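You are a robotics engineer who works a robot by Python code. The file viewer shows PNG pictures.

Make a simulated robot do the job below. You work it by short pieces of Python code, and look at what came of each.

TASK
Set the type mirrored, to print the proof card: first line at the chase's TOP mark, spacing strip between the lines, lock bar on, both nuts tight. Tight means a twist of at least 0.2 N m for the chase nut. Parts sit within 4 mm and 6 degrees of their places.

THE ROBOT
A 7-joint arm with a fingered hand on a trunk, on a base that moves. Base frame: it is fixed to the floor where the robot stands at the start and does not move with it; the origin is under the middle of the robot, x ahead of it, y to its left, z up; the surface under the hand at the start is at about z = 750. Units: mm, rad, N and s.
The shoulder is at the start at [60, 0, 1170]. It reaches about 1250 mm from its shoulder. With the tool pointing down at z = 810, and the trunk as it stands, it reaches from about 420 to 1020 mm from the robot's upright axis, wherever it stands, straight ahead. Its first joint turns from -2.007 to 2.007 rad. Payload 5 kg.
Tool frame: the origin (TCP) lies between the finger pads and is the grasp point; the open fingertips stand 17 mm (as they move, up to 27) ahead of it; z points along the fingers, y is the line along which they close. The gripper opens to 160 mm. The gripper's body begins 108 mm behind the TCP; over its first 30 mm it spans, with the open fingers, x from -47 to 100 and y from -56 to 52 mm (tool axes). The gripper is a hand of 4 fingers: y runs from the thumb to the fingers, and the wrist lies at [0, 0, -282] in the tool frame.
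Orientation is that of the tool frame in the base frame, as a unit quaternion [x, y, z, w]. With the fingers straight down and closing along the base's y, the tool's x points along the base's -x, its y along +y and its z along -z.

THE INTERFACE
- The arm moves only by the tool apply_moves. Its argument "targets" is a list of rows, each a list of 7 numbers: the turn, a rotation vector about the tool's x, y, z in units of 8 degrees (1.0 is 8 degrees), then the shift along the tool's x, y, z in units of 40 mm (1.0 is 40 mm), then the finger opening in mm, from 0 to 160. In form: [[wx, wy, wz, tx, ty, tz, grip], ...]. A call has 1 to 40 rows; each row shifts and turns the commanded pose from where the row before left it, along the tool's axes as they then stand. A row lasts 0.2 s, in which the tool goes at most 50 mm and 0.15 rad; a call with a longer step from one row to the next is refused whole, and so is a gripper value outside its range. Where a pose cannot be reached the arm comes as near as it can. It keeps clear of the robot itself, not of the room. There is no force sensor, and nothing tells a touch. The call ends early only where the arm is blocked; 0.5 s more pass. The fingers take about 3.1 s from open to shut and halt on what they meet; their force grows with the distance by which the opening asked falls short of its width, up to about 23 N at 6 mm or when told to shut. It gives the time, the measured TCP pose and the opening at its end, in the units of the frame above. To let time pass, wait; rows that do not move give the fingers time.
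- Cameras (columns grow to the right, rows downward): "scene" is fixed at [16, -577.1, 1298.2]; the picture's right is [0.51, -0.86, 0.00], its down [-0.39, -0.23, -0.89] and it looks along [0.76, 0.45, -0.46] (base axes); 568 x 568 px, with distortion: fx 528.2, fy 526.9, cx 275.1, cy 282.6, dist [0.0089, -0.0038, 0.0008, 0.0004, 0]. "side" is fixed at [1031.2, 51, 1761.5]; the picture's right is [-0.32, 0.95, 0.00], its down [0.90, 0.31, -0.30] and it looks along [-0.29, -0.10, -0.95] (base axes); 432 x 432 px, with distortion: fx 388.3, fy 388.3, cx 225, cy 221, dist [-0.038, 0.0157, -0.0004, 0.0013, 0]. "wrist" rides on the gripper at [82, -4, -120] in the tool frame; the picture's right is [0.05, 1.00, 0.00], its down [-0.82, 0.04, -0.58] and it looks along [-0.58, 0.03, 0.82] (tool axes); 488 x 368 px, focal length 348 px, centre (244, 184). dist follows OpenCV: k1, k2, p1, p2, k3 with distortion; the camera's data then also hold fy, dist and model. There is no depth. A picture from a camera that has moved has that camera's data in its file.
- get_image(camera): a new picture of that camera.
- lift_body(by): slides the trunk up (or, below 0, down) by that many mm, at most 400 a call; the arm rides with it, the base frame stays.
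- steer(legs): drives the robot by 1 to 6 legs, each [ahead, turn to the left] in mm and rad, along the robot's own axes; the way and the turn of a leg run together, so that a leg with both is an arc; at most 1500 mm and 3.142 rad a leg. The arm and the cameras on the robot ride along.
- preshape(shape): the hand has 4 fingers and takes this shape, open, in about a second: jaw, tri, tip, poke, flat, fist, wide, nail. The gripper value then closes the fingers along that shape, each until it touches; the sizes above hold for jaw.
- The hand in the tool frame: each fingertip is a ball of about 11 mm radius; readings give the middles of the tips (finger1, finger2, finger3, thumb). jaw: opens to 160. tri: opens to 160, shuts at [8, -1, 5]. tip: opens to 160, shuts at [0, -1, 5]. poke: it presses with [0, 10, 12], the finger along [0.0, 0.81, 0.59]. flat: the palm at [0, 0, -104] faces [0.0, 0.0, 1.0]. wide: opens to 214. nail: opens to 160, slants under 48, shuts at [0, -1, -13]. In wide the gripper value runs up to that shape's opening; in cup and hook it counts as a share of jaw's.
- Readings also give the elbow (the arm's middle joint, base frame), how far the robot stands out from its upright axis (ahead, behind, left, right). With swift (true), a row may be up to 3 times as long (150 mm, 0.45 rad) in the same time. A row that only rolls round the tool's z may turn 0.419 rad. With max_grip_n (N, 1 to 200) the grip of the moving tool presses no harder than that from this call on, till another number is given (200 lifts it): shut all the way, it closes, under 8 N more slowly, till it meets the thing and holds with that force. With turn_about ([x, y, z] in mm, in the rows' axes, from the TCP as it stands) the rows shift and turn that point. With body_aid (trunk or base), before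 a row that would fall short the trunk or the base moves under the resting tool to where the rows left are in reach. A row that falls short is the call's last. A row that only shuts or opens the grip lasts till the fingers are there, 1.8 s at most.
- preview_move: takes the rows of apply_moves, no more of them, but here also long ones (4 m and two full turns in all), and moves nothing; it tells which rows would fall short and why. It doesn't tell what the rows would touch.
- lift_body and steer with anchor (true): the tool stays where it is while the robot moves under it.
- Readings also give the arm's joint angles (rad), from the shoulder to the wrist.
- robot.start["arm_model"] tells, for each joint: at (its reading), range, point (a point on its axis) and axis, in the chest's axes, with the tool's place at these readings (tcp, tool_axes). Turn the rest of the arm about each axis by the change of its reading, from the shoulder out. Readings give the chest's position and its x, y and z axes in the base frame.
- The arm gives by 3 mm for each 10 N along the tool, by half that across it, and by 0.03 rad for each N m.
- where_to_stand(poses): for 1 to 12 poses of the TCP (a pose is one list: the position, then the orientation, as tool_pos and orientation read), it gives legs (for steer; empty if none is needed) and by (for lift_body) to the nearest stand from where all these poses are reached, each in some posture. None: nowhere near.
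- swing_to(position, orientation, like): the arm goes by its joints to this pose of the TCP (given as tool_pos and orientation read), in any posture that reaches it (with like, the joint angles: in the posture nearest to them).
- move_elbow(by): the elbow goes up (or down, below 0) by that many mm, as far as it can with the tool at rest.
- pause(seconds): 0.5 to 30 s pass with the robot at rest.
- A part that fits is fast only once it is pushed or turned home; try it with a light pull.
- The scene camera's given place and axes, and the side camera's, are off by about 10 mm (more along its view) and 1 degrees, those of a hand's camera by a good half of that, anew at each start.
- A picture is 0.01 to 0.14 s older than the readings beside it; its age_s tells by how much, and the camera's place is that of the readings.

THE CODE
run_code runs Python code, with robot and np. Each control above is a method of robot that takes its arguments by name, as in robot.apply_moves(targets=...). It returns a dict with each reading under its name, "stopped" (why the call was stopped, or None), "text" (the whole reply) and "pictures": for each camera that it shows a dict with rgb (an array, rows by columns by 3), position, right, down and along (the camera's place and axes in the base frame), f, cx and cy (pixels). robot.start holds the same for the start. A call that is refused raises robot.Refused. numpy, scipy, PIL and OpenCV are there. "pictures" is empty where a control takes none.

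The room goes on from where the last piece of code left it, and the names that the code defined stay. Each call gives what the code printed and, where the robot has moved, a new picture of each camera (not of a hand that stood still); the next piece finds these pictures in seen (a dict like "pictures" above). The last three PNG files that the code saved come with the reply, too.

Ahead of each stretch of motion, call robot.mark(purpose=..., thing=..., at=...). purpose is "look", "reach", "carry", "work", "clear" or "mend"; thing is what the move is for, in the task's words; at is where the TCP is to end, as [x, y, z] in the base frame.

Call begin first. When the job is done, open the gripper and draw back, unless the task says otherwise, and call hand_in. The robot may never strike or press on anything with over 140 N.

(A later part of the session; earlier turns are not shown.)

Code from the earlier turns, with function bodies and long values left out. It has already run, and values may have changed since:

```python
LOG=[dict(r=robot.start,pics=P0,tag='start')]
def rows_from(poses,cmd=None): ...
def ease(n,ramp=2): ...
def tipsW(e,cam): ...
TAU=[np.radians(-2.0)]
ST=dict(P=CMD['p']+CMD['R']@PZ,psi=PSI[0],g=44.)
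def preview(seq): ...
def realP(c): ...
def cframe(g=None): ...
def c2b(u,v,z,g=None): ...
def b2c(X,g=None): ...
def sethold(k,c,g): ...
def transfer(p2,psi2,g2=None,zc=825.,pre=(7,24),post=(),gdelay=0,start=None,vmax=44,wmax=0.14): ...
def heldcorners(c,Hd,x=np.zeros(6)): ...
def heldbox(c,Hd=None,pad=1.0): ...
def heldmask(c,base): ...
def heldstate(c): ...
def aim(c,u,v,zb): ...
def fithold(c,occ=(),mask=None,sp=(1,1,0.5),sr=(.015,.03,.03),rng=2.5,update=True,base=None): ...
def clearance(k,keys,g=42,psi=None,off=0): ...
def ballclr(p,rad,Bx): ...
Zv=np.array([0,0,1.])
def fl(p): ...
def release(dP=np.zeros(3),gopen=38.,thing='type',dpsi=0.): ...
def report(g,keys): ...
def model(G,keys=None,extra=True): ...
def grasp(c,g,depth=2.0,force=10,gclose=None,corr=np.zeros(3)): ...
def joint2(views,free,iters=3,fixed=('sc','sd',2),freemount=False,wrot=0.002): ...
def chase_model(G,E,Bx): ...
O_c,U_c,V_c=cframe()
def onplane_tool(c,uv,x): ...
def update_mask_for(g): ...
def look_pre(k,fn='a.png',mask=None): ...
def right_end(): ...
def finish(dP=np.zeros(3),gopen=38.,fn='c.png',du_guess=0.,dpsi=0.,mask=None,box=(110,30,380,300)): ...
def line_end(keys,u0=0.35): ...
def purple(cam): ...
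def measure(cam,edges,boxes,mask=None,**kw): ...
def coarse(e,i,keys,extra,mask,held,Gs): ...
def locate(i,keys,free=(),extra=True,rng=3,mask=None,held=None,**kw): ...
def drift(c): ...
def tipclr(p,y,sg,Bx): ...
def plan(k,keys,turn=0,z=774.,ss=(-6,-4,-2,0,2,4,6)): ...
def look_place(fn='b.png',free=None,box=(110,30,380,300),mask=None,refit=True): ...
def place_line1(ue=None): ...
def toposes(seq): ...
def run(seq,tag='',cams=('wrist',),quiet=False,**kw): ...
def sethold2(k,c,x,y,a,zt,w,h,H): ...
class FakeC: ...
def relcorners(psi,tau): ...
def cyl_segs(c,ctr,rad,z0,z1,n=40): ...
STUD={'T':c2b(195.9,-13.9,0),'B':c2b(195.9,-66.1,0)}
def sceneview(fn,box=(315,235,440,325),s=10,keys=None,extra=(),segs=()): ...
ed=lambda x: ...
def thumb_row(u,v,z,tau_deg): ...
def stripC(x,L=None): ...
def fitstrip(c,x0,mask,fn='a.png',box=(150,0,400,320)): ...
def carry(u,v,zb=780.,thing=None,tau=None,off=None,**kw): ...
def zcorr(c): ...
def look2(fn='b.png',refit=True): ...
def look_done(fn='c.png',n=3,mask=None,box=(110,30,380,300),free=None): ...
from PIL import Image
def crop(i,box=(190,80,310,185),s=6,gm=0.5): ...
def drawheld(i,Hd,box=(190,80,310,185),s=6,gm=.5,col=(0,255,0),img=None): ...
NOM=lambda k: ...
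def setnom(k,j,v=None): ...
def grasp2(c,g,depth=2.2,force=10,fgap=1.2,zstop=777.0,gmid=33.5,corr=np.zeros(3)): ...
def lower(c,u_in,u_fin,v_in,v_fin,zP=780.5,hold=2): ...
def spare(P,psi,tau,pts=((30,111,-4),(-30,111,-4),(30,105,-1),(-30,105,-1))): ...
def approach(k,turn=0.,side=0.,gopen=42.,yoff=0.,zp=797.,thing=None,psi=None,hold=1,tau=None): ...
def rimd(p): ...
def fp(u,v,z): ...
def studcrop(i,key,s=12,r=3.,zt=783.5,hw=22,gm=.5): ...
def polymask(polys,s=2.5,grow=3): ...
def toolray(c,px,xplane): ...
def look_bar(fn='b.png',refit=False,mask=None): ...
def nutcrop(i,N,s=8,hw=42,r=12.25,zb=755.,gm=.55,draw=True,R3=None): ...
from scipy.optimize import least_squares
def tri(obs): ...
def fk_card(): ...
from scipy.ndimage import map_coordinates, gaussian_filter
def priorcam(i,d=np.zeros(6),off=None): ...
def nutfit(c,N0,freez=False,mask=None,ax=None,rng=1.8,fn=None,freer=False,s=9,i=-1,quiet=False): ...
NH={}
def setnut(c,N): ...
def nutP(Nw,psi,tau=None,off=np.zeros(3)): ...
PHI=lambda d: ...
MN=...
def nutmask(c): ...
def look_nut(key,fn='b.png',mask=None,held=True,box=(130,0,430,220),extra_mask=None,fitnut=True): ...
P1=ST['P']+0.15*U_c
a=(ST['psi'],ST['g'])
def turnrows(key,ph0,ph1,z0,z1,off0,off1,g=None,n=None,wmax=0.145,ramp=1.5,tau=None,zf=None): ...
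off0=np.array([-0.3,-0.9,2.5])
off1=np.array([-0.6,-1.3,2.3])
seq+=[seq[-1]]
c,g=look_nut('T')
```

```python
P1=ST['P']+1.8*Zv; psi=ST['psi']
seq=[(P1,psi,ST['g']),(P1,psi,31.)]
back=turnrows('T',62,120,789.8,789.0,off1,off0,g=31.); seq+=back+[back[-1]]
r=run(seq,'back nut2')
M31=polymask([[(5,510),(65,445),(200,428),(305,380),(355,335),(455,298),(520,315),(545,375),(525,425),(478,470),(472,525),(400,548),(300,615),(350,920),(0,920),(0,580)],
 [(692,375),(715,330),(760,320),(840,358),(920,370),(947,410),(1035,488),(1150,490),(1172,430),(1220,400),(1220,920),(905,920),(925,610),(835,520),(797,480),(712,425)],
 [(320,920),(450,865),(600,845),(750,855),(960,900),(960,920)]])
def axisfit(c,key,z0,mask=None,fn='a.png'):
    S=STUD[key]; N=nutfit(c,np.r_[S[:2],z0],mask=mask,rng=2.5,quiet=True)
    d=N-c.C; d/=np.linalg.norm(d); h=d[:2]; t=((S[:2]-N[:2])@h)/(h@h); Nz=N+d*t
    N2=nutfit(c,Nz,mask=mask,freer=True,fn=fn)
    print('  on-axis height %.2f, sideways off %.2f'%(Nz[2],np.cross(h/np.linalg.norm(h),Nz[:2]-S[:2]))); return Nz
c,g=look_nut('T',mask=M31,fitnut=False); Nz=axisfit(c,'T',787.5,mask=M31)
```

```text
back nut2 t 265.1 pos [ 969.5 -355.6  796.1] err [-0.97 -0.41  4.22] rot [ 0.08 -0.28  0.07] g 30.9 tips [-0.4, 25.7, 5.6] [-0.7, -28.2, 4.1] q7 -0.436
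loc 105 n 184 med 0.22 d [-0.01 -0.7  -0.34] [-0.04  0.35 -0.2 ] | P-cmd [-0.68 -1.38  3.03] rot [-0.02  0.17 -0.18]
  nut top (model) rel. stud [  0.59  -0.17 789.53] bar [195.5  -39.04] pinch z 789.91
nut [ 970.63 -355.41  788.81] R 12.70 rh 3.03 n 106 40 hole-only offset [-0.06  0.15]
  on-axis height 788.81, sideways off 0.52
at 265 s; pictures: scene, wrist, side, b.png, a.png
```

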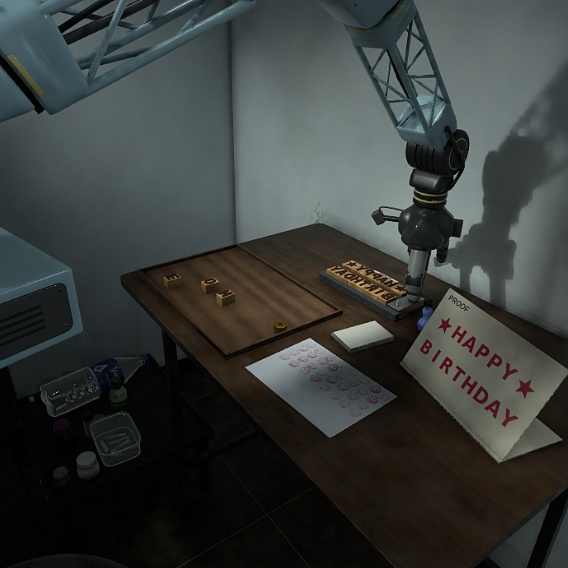

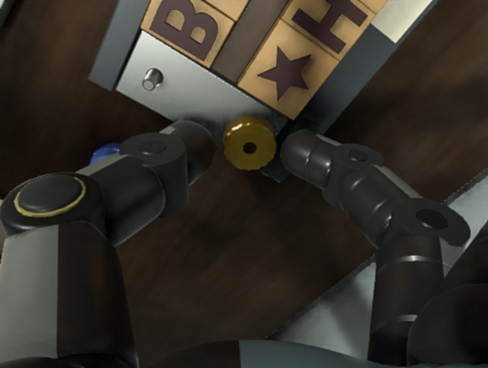

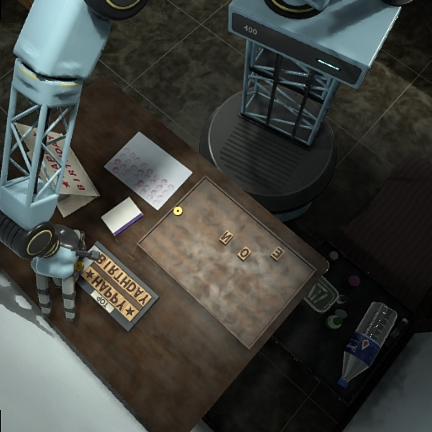

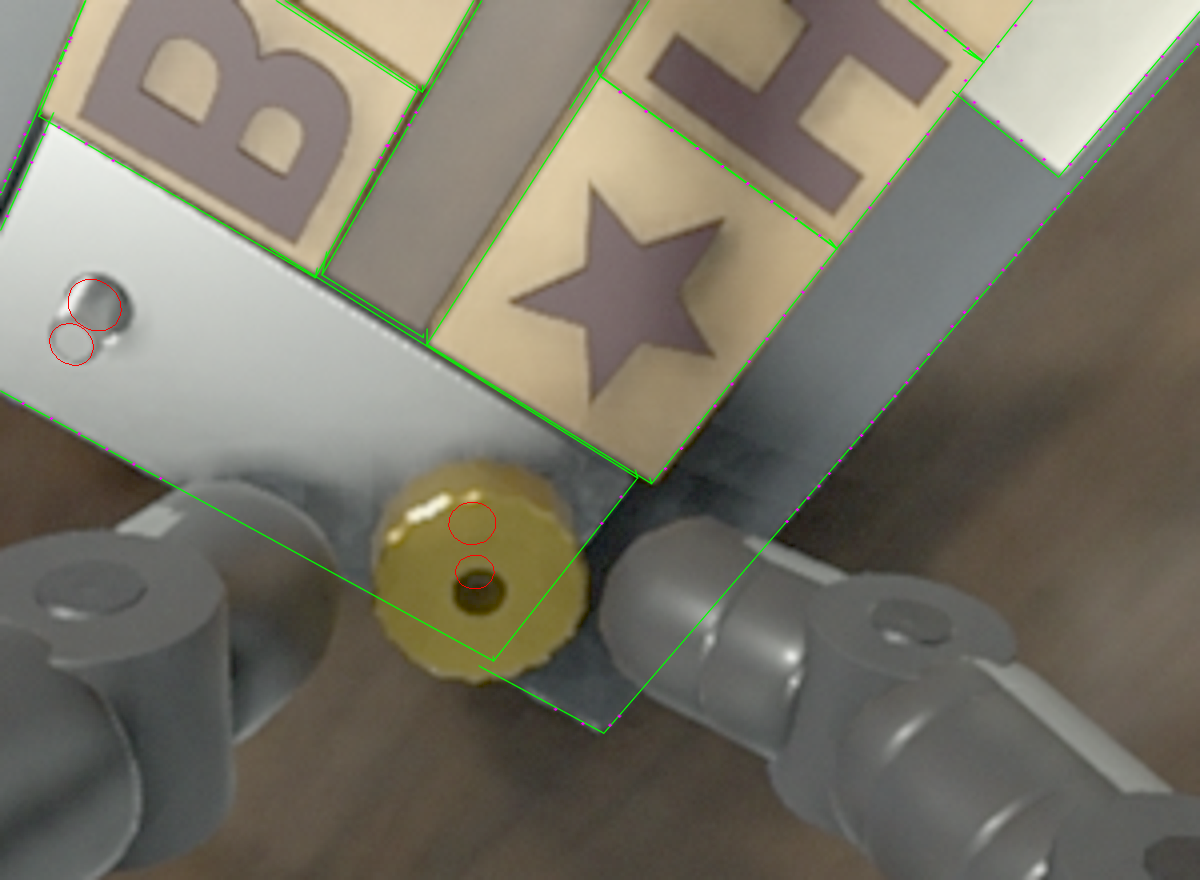

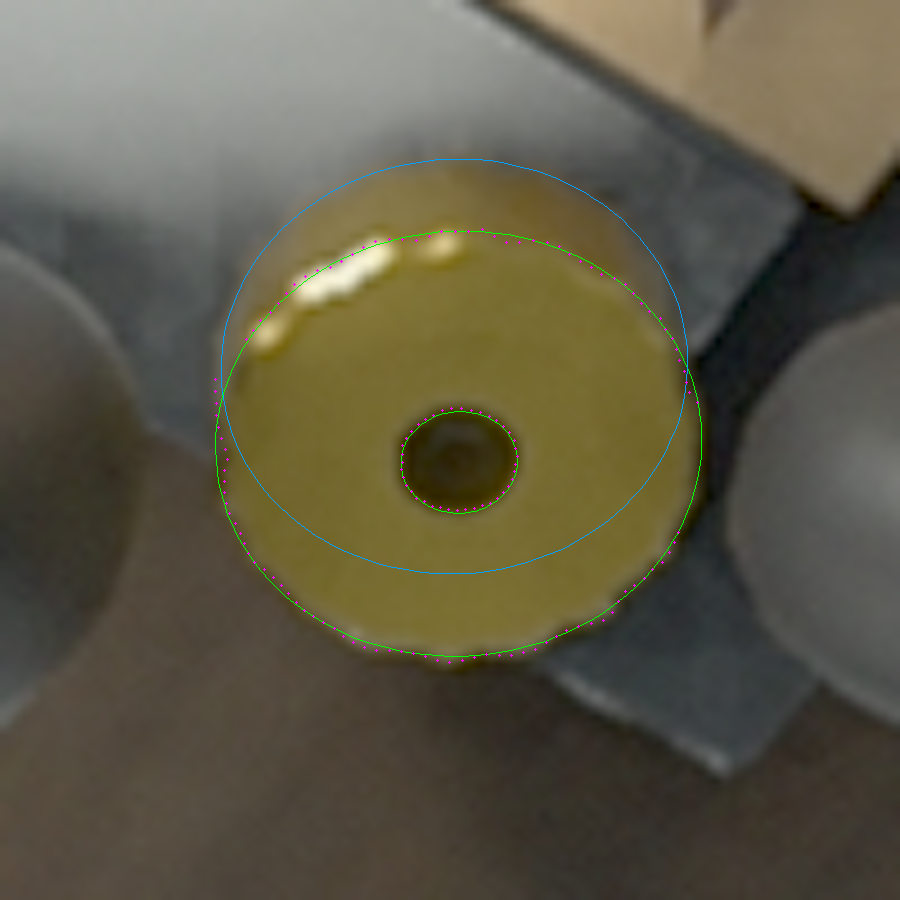

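```python
print(robot.start['arm_model'])
AX={'T':c2b(195.6,-13.8,0),'B':c2b(195.8,-65.95,0)}
P=np.r_[AX['T'][:2],793.3]-np.array([-0.4,-1.3,2.9])
for ph in (250,270,290,310,330):
    seq=[(P,PHI(a),31.,0.) for a in np.linspace(120,ph,28)]
    pv=robot.preview_move(targets=rows_from(toposes(seq))); print(ph,pv['text'][:300].replace('\n',' | '), [k for k in pv.keys()])
```

```text
{'at': [0.38991, 0.45693, 0.42621, 2.00643, -0.27489, 0.73321, -1.36747], 'range': [[-1.95477, 1.95477], [-0.31416, 2.70526], [-2.56563, 2.56563], [0.03491, 2.56563], [-2.86234, 2.86234], [-2.00713, 2.00713], [-3.00197, 3.00197]], 'point': [[59.9, 0.0, -99.9], [59.9, 0.0, 0.1], [121.0, -25.2, 134.5], [303.0, -80.7, 430.7], [432.3, -65.9, 349.0], [637.7, -23.4, 116.2], [637.7, -23.3, 46.2]], 'axis': [[0.0001, 0.0, -1.0], [0.3802, 0.9249, 0.0001], [0.408, -0.1678, 0.8974], [0.003, 0.9832, 0.1824], [0.6555, 0.1358, -0.7429], [-0.202, 0.9794, 0.0008], [0.0, 0.0008, -1.0]], 'slides': [False, False, False, False, False, False, False], 'tcp': [637.7, -23.1, -165.5], 'tool_axes': [[-1.0, -0.0002, 0.0], [-0.0002, 1.0, 0.0008], [0.0, 0.0008, -1.0]]}
250 every row is in reach | fingertips at the last pose, as now bent (base frame): [[858.0, -292.0, 812.0], [951.0, -336.0, 792.0], [899.0, -248.0, 812.0], [991.0, -373.0, 794.0]] ['stopped', 'text', 'every row is in reach', 'fingertips at the last pose, as now bent (base frame)', 'pictures']
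270 every row is in reach | fingertips at the last pose, as now bent (base frame): [[844.0, -335.0, 813.0], [947.0, -344.0, 792.0], [867.0, -279.0, 812.0], [997.0, -364.0, 794.0]] ['stopped', 'text', 'every row is in reach', 'fingertips at the last pose, as now bent (base frame)', 'pictures']
290 every row is in reach | fingertips at the last pose, as now bent (base frame): [[845.0, -379.0, 813.0], [945.0, -353.0, 792.0], [848.0, -319.0, 813.0], [999.0, -355.0, 794.0]] ['stopped', 'text', 'every row is in reach', 'fingertips at the last pose, as now bent (base frame)', 'pictures']
310 would fall short: row 28 (row 28: joint 7 at its end (1 is at the shoulder); short by 0.0 mm and 0.122 rad; another posture of the arm reaches the last pose; with body_aid the robot looks for a place from which the rows are in reach) | fingertips at the last pose, as now bent (base frame): [[861.0, -4 ['stopped', 'text', 'would fall short', 'fingertips at the last pose, as now bent (base frame)', 'pictures']
330 would fall short: row 25, 26, 27, 28 (row 25: joint 7 at its end (1 is at the shoulder); short by 0.0 mm and 0.105 rad; another posture of the arm reaches the last pose; with body_aid the robot looks for a place from which the rows are in reach) | fingertips at the last pose, as now bent (base frame): ['stopped', 'text', 'would fall short', 'fingertips at the last pose, as now bent (base frame)', 'pictures']
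at 265 s; pictures: scene, wrist, side
```

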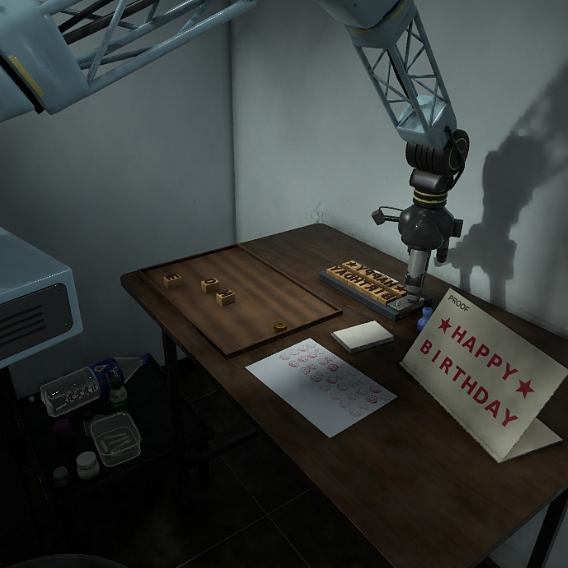

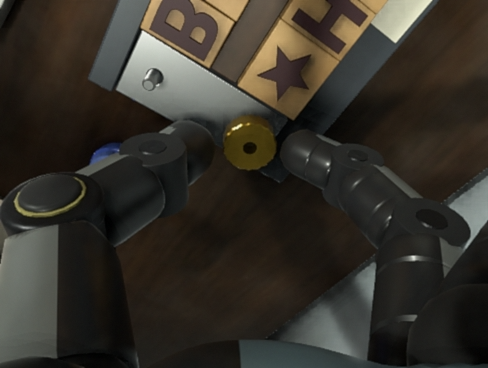

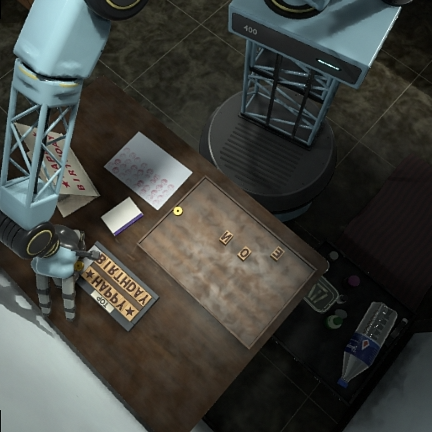

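```python
def rollseq(P,ph0,ph1,g,step=0.33,ramp=2):
    n=1
    while np.diff(np.r_[0,ease(n,ramp)]).max()*abs(np.radians(ph1-ph0))>step: n+=1
    return [(P,PHI(ph0+(ph1-ph0)*s),g,0.) for s in ease(n,ramp)]
_rows_from=rows_from
def rows_from(poses,cmd=None):
    return [[0.0 if abs(a)<1e-7 else a for a in x] for x in _rows_from(poses,cmd)]
OFFN=np.array([-0.4,-1.3,2.9]); PN=np.r_[AX['T'][:2],793.6]-OFFN
seq=[(ST['P']*.3+PN*.7,PHI(121),31.,np.radians(-0.6)),(PN,PHI(126),31.,0.)]+rollseq(PN,126,275,31.); seq+=[seq[-1]]
print(len(seq),preview(seq)[:24]); r=run(seq,'back nut2'); TAU[0]=0.; print(r['joint angles'],r['elbow'] if 'elbow' in r else '')
c,g=look_nut('T',mask=M31,fitnut=False); Nz=axisfit(c,'T',788.5,mask=M31); print(b2c(np.array(tipsW(LOG[-1],c))))
```

```text
13 every row is in reach
fi
back nut2 t 268.0 pos [ 970.5 -355.4  797.8] err [-0.24 -1.4   2.1 ] rot [-0.12 -0.23  0.21] g 30.9 tips [-0.4, 25.7, 5.6] [-0.7, -28.2, 4.1] q7 -2.759
[0.623, 1.175, 0.707, 1.335, -0.841, 0.934, -2.759] [579.0, -353.8, 1331.2]
loc 106 n 284 med 0.15 d [-0.29 -0.25 -0.44] [0.06 0.02 0.03] | P-cmd [-0.86 -1.52  1.92] rot [ 0.03 -0.11  0.17]
  nut top (model) rel. stud [  0.61  -0.09 792.24] bar [195.12 -39.46] pinch z 792.62
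nut [ 970.14 -355.56  789.76] R 12.65 rh 3.05 n 78 40 hole-only offset [ 0.01 -0.12]
  on-axis height 789.76, sideways off -0.01
[[ 237.24 -135.85  811.99]
 [ 197.89  -39.77  791.98]
 [ 177.26 -139.97  812.56]
 [ 192.73   13.88  793.57]]
at 268 s; pictures: scene, wrist, side, b.png, a.png
```

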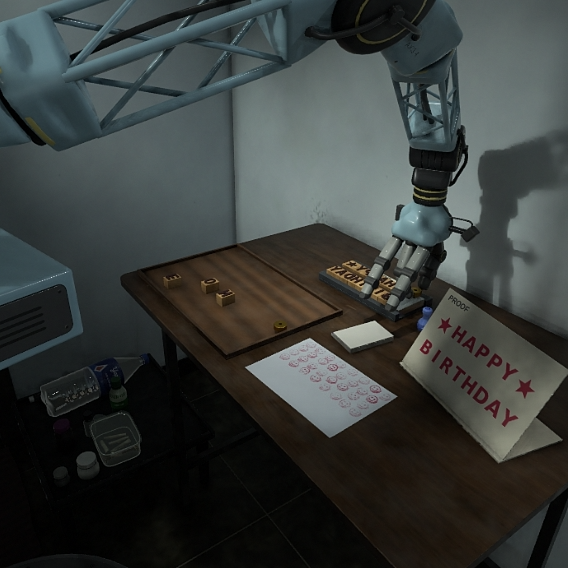

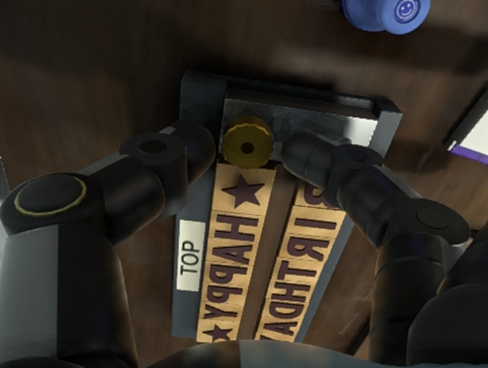

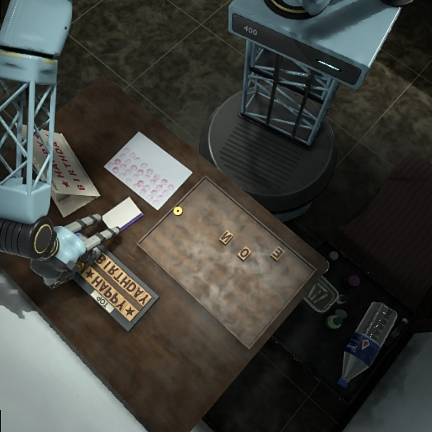

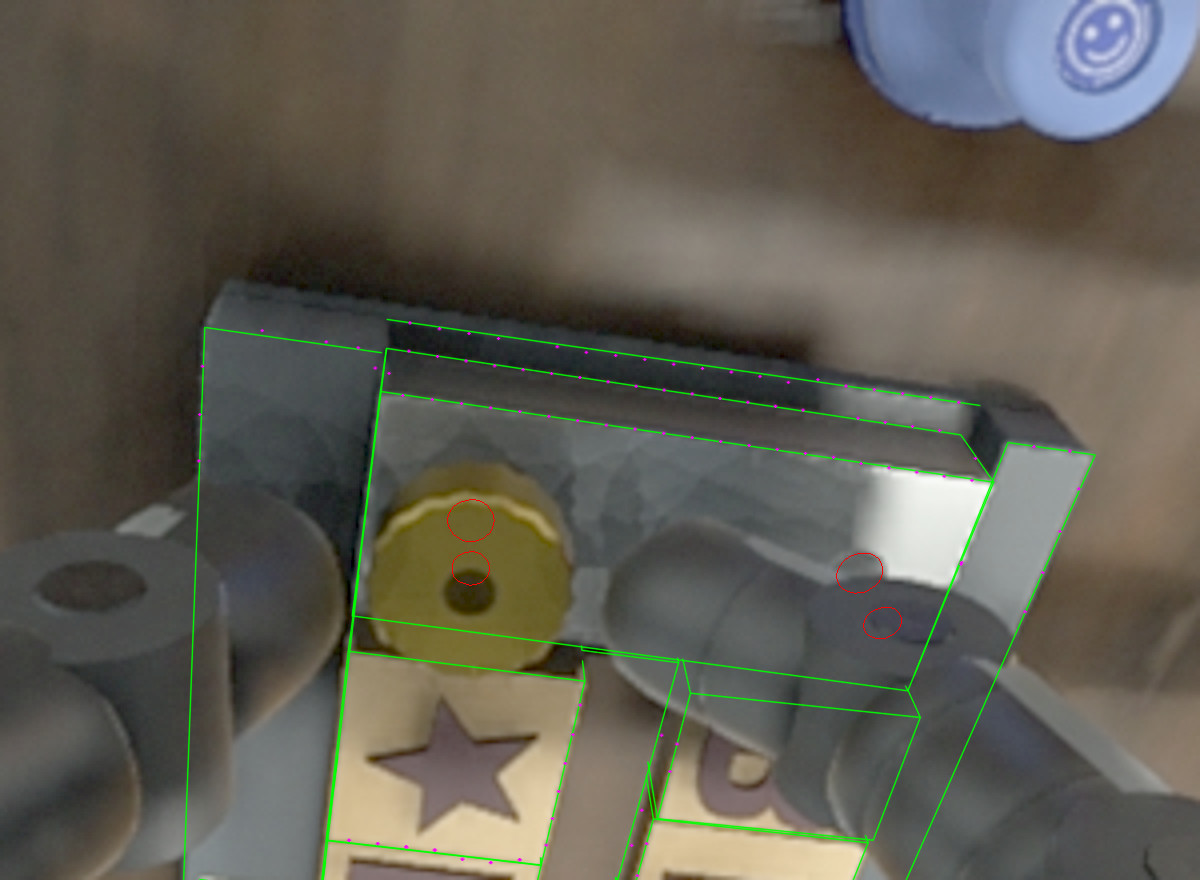

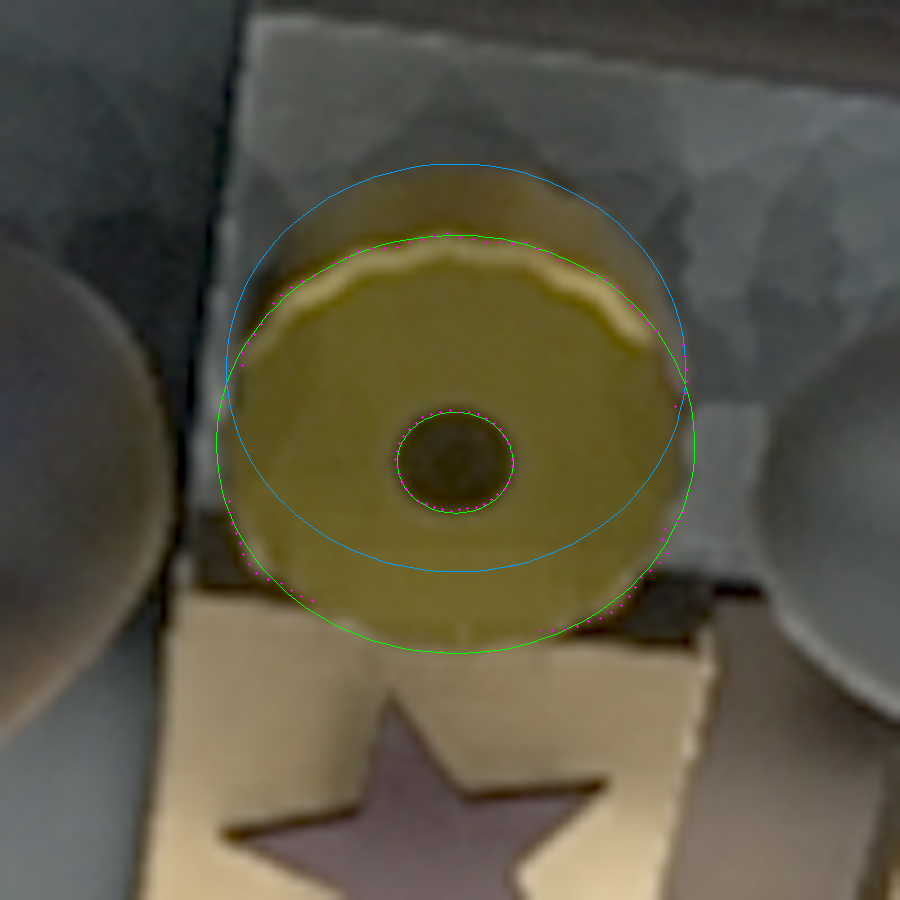

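```python
r=run([(PN,ST['psi'],16.,0.)],'pinch nut2',max_grip_n=7); print(r['fingertips'])
seq=rollseq(PN,275,2,16.,step=0.25); seq+=[seq[-1]]
r=run(seq,'turn nut2'); print(len(seq),r['fingertips'],r['joint angles'])
c,g=look_nut('T',fitnut=False); Nz=axisfit(c,'T',788.,mask=MN); print(b2c(np.array(tipsW(LOG[-1],c))))
Image.fromarray(np.hstack([crop(-2,(200,100,300,200),s=7),crop(-1,(200,100,300,200),s=7)])).save('d.png')
```

```text
pinch nut2 t 269.3 pos [ 970.6 -355.5  798. ] err [-0.14 -1.5   2.3 ] rot [-0.12 -0.23  0.11] g 20.6 tips [0.3, 18.6, 6.4] [-0.2, -22.7, 3.0] q7 -2.756
[[30.5, 111.3, -5.8], [0.3, 18.6, 6.4], [-29.7, 113.8, -4.7], [-0.2, -22.7, 3.0]]
turn nut2 t 273.9 pos [ 970.6 -354.3  800.2] err [-0.14 -0.3   4.5 ] rot [-0.15 -0.21 -0.42] g 19.7 tips [0.1, 17.7, 4.5] [0.3, -21.2, 3.9] q7 1.274
22 [[29.7, 106.2, -0.5], [0.1, 17.7, 4.5], [-29.8, 106.4, -1.9], [0.3, -21.2, 3.9]] [0.045, 1.065, -0.298, 1.337, 0.372, 0.789, 1.274]
loc 108 n 229 med 0.23 d [-0.01 -0.37  0.3 ] [ 0.18  0.06 -0.09] | P-cmd [-0.3  -1.29  3.54] rot [ 0.11 -0.12 -0.39]
  nut top (model) rel. stud [ -0.47   0.74 793.86] bar [195.45 -39.71] pinch z 794.24
nut [ 970.67 -355.11  788.24] R 12.29 rh 2.96 n 72 40 hole-only offset [-0.28  0.02]
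  on-axis height 788.24, sideways off -0.57
[[300.89  18.96 799.51]
 [213.24 -13.11 794.7 ]
 [302.77 -40.51 800.83]
 [174.35 -14.01 795.4 ]]
at 274 s; pictures: scene, wrist, side, b.png, a.png, d.png
```

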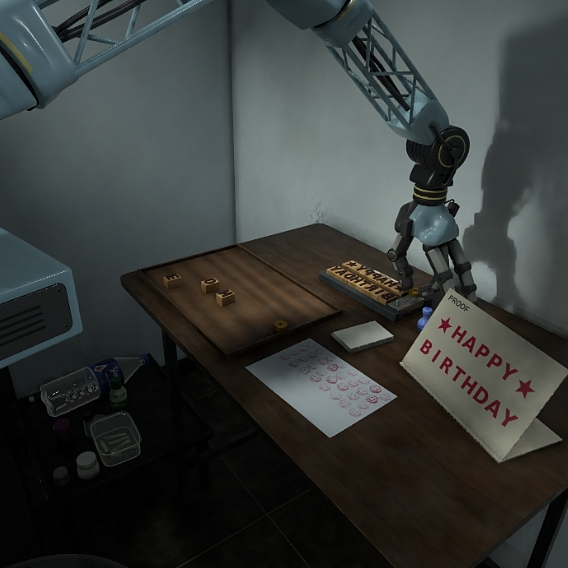

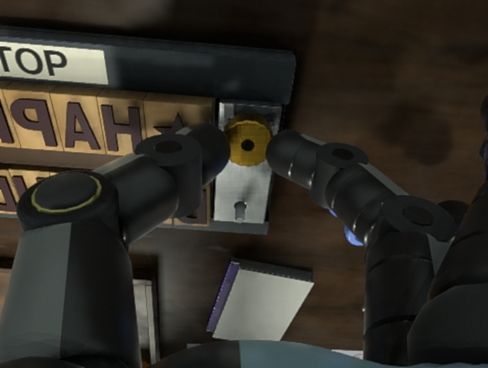

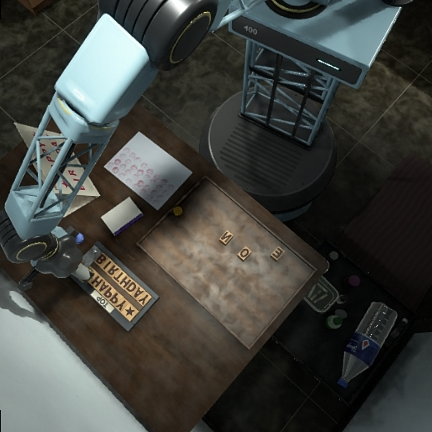

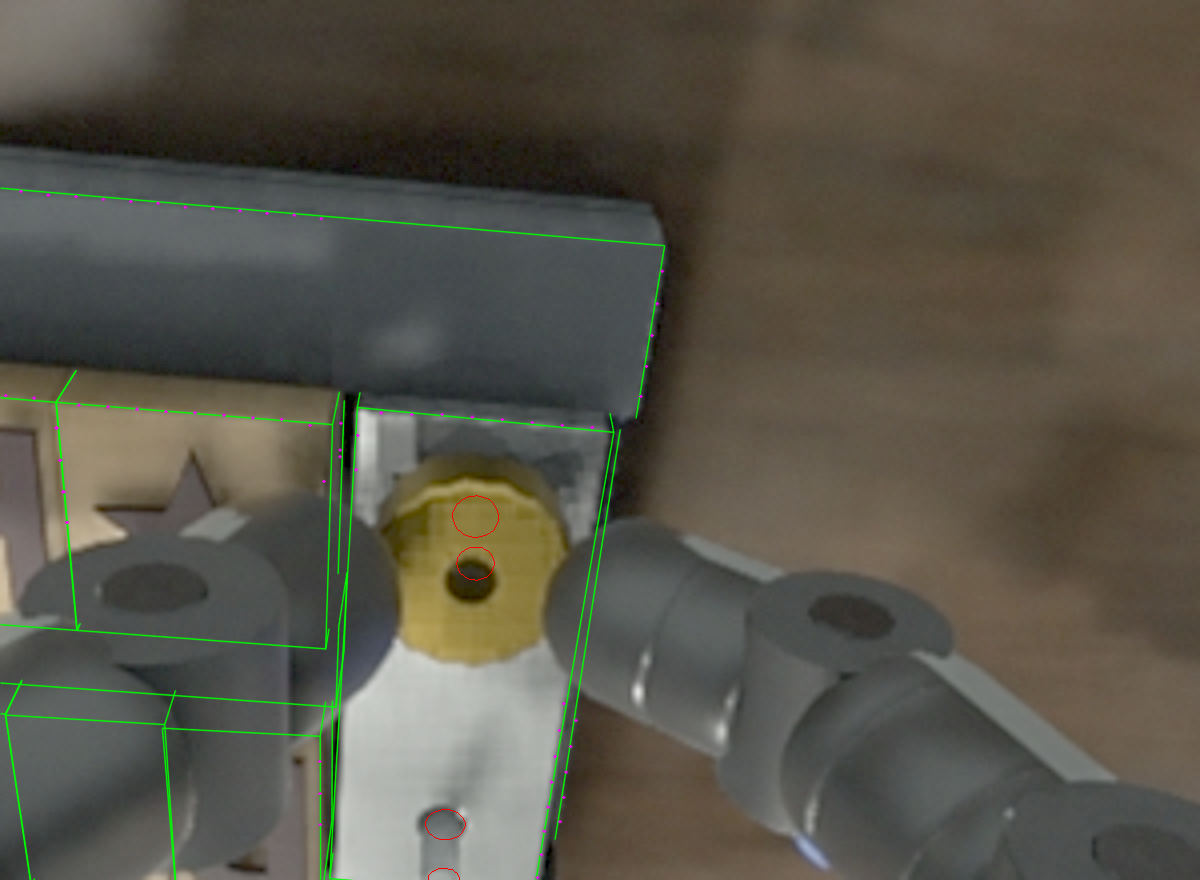

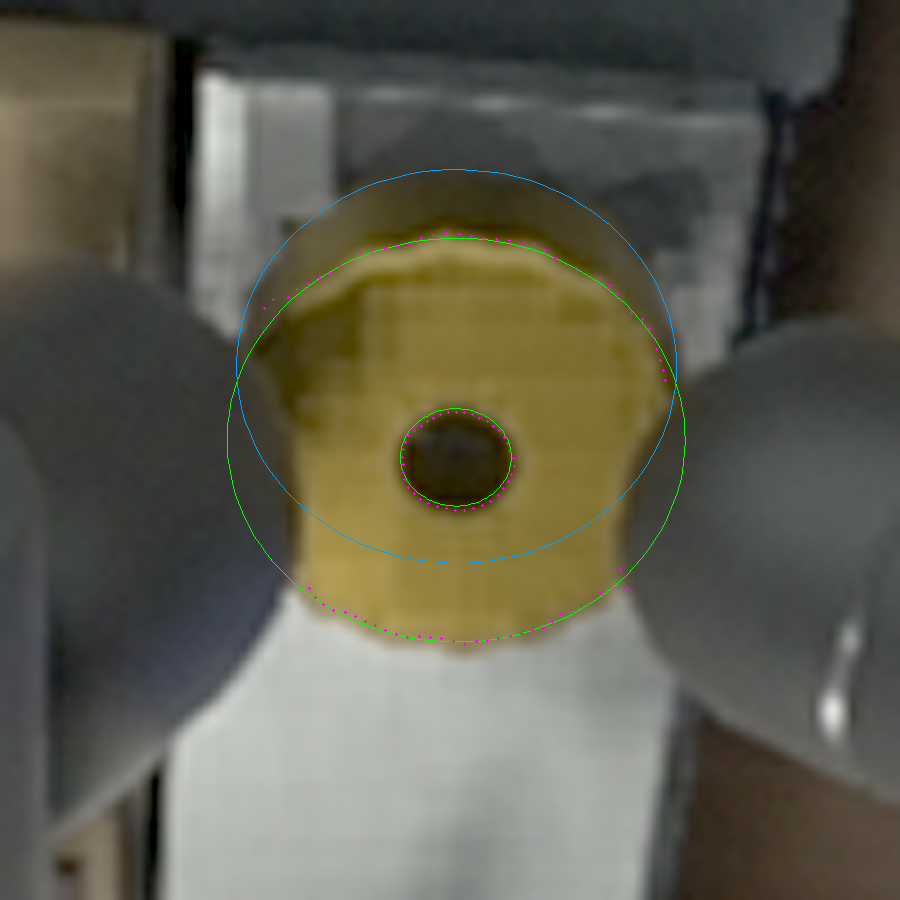

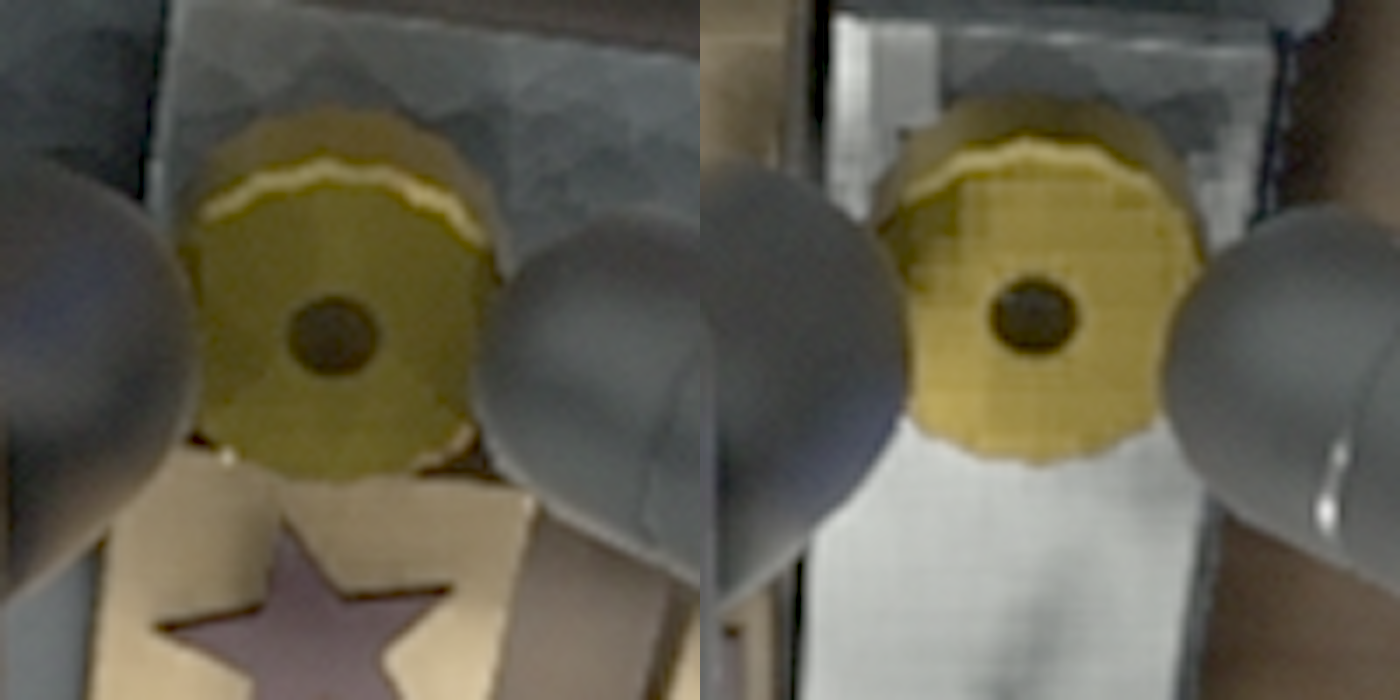

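```python
def windback(key,PN,ph0=2,ph1=275,g=30.,z0=788.,look=True):
    seq=[(PN,ST['psi'],g,0.)]+rollseq(PN,ph0,ph1,g,step=0.40); seq+=[seq[-1]]
    r=run(seq,'back nut')
    c,g_=look_nut(key,mask=M31,fitnut=False); Nz=axisfit(c,key,z0,mask=M31); print(np.round(b2c(np.array(tipsW(LOG[-1],c)))[[1,3]],1)); return c,Nz
c,Nz=windback('T',PN)
```

```text
back nut t 278.3 pos [ 970.8 -353.8  800. ] err [0.06 0.2  4.3 ] rot [-0.25 -0.04  0.37] g 30.7 tips [0.4, 25.4, 6.6] [-0.3, -28.1, 3.7] q7 -2.756
loc 109 n 312 med 0.15 d [ 0.13 -0.34 -0.78] [0.08 0.05 0.13] | P-cmd [-0.24 -0.82  2.64] rot [-0.04  0.01  0.35]
  nut top (model) rel. stud [ -0.27   0.22 792.96] bar [195.06 -39.4 ] pinch z 793.34
nut [ 970.29 -355.78  789.24] R 12.32 rh 3.05 n 90 40 hole-only offset [-0.08  0.11]
  on-axis height 789.24, sideways off -0.03
[[197.9 -39.1 791.7]
 [192.2  14.1 794.6]]
at 278 s; pictures: scene, wrist, side, b.png, a.png
```

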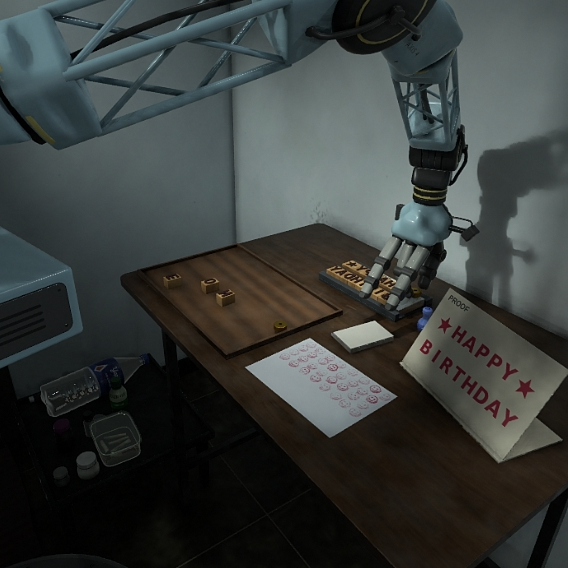

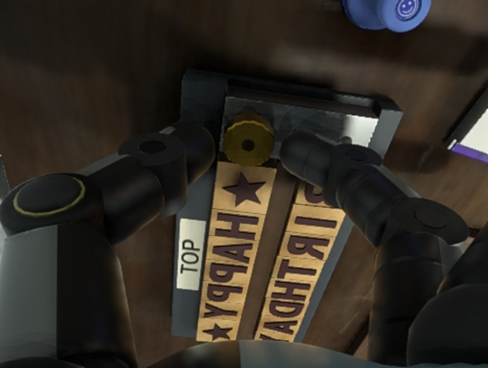

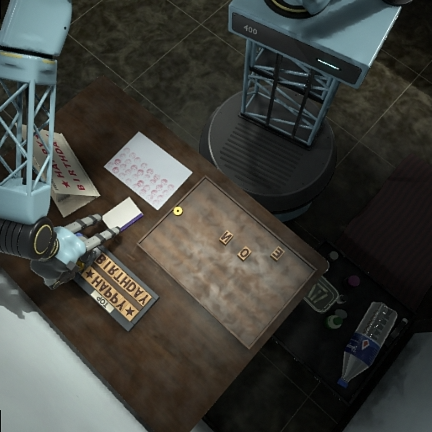

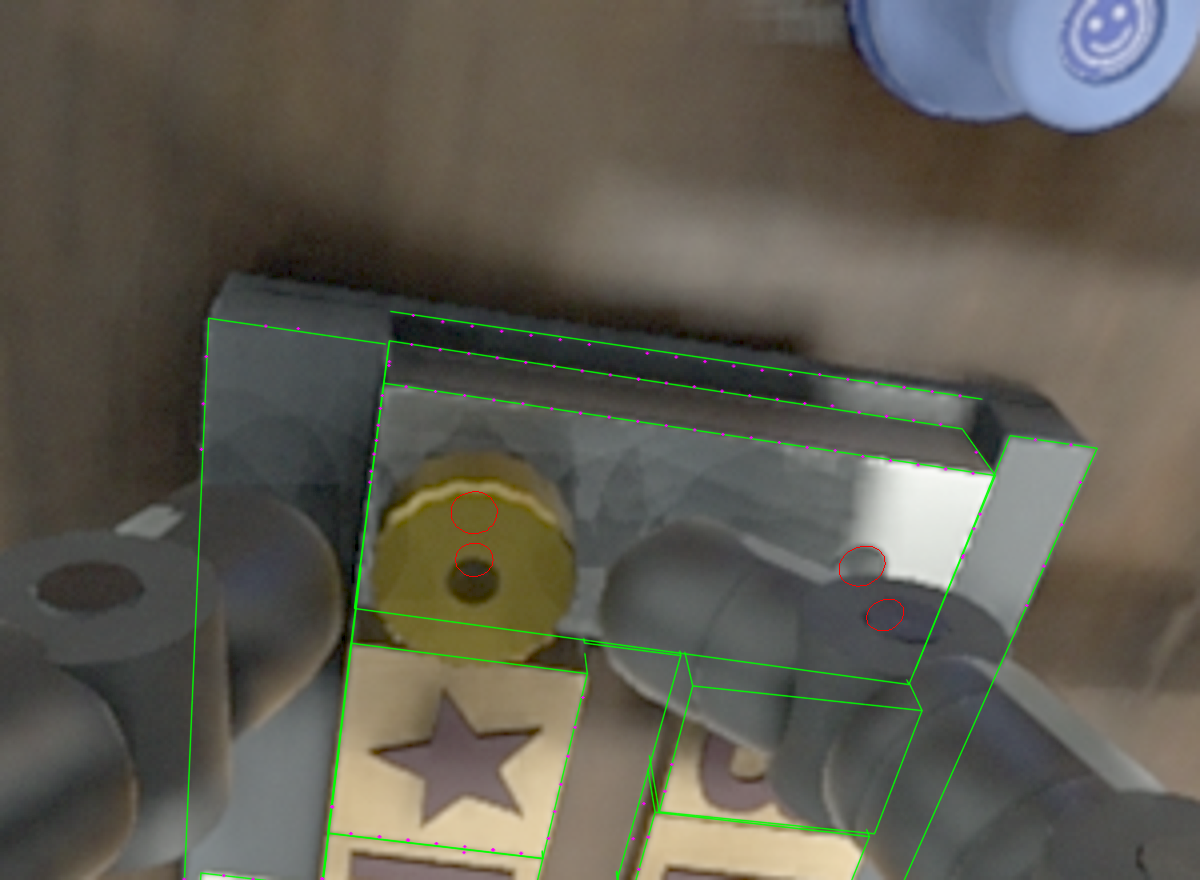

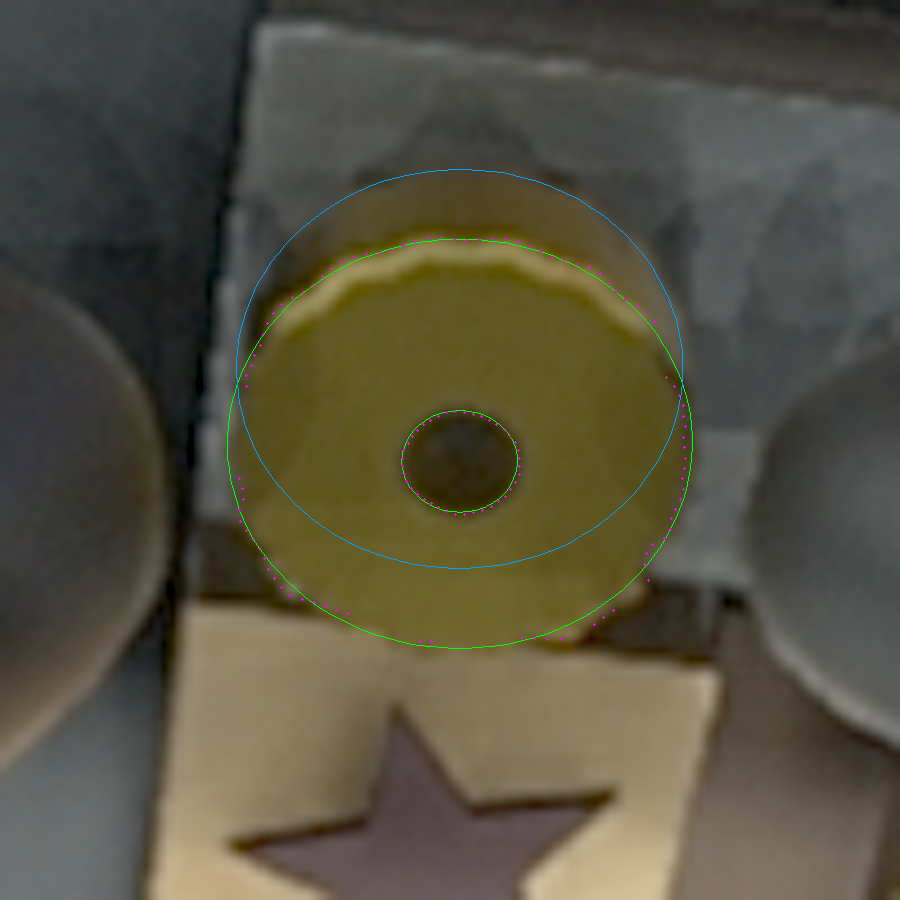

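```python
def holez(i,key,z0=788.):
    c=LOG[i]['cam']; S=AX[key]; z=z0
    rgb=c.rgb.astype(float); Y=gaussian_filter(np.sqrt(np.clip(rgb[...,0]*.5+rgb[...,1]*.5,0,None)),0.4); th=np.linspace(0,2*np.pi,48,endpoint=False); D=np.c_[np.cos(th),np.sin(th),0*th]
    N=nutfit(c,np.r_[S[:2],z0],mask=None,rng=2.5,quiet=True)
    for it in range(4):
        ts=np.arange(1.6,4.6,0.05); rr=[]
        for d in D:
            p=c.proj(N+d*ts[:,None]); v=map_coordinates(Y,[p[:,1],p[:,0]],order=3,mode='nearest'); m=(v[:8].mean()+v[-8:].mean())/2; k=np.argmax(v>m); rr.append(ts[k])
        rr=np.array(rr); A=np.c_[D[:,:2],np.ones(48)]; x=least_squares(lambda x:A@x-rr,np.array([0,0,3.]),loss='soft_l1',f_scale=.1).x; N=N+np.r_[x[:2],0]
    d=N-c.C; d/=np.linalg.norm(d); h=d[:2]; t=((S[:2]-N[:2])@h)/(h@h); Nz=N+d*t
    return round(float(Nz[2]),2),round(float(np.cross(h/np.linalg.norm(h),Nz[:2]-S[:2])),2),round(float(x[2]),2)
print([(i,holez(i,'T')) for i in (103,104,105,106,108,109)])
def stroke(key,PN,ph0=275,ph1=2,gc=13.,force=7,step=0.28):
    seq=[(PN,ST['psi'],gc,0.)]+rollseq(PN,ph0,ph1,gc,step=step); seq+=[seq[-1]]
    r=run(seq,'turn nut',max_grip_n=force); return r
PN=PN-0.4*Zv
for n in range(2):
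    r=stroke('T',PN); c,Nz=windback('T',PN); print('HOLE',holez(len(LOG)-1,'T'))
Image.fromarray(np.hstack([crop(i,(200,100,300,200),s=5) for i in (-4,-2,-1)])).save('d.png')
```

```text
[(103, (789.0, 0.16, 3.19)), (104, (787.5, -0.01, 3.15)), (105, (788.87, 0.21, 3.16)), (106, (789.07, 0.11, 3.17)), (108, (788.34, -0.22, 3.09)), (109, (788.52, 0.05, 3.17))]
turn nut t 283.5 pos [ 970.6 -354.2  801. ] err [-0.14 -0.2   5.7 ] rot [-0.02 -0.11 -0.53] g 17.1 tips [0.1, 16.2, 6.3] [-0.3, -19.8, 3.2] q7 1.283
back nut t 288.1 pos [ 971.1 -354.4  799.8] err [ 0.36 -0.4   4.5 ] rot [-0.09 -0.07  0.11] g 29.9 tips [0.4, 26.0, 6.3] [-0.4, -27.9, 4.0] q7 -2.752
loc 111 n 321 med 0.21 d [-0.11 -0.13 -1.73] [0.4  0.18 0.06] | P-cmd [-0.45 -0.89  1.72] rot [0.32 0.11 0.17]
  nut top (model) rel. stud [ -0.12   0.04 791.64] bar [195.18 -39.16] pinch z 792.02
nut [ 970.37 -355.66  787.87] R 12.67 rh 3.06 n 88 40 hole-only offset [-0.06 -0.13]
  on-axis height 787.87, sideways off -0.29
[[198.  -39.9 790.8]
 [192.3  13.8 792.9]]
HOLE (787.02, -0.09, 3.15)
turn nut t 293.2 pos [ 971.3 -355.2  801.6] err [ 0.56 -1.2   6.3 ] rot [-0.4  -0.28 -0.31] g 13.6 tips [0.3, 13.8, 5.6] [-0.4, -16.6, 2.4] q7 1.274
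back nut t 297.6 pos [ 970.5 -354.3  799.9] err [-0.24 -0.3   4.6 ] rot [-0.18 -0.14 -0.21] g 29.8 tips [0.4, 24.8, 5.5] [-0.1, -26.9, 3.2] q7 -2.751
loc 113 n 317 med 0.23 d [ 0.32 -0.43 -1.56] [0.35 0.19 0.03] | P-cmd [ 0.12 -1.31  1.6 ] rot [ 0.22  0.1  -0.14]
  nut top (model) rel. stud [  0.05   0.73 791.51] bar [195.17 -39.16] pinch z 791.90
nut [ 970.35 -355.68  787.23] R 12.61 rh 3.05 n 89 40 hole-only offset [-0.01 -0.07]
  on-axis height 787.23, sideways off -0.29
[[197.9 -38.  791.5]
 [193.   13.5 793.6]]
HOLE (786.41, -0.1, 3.13)
at 298 s; pictures: scene, wrist, side, b.png, a.png, d.png
```

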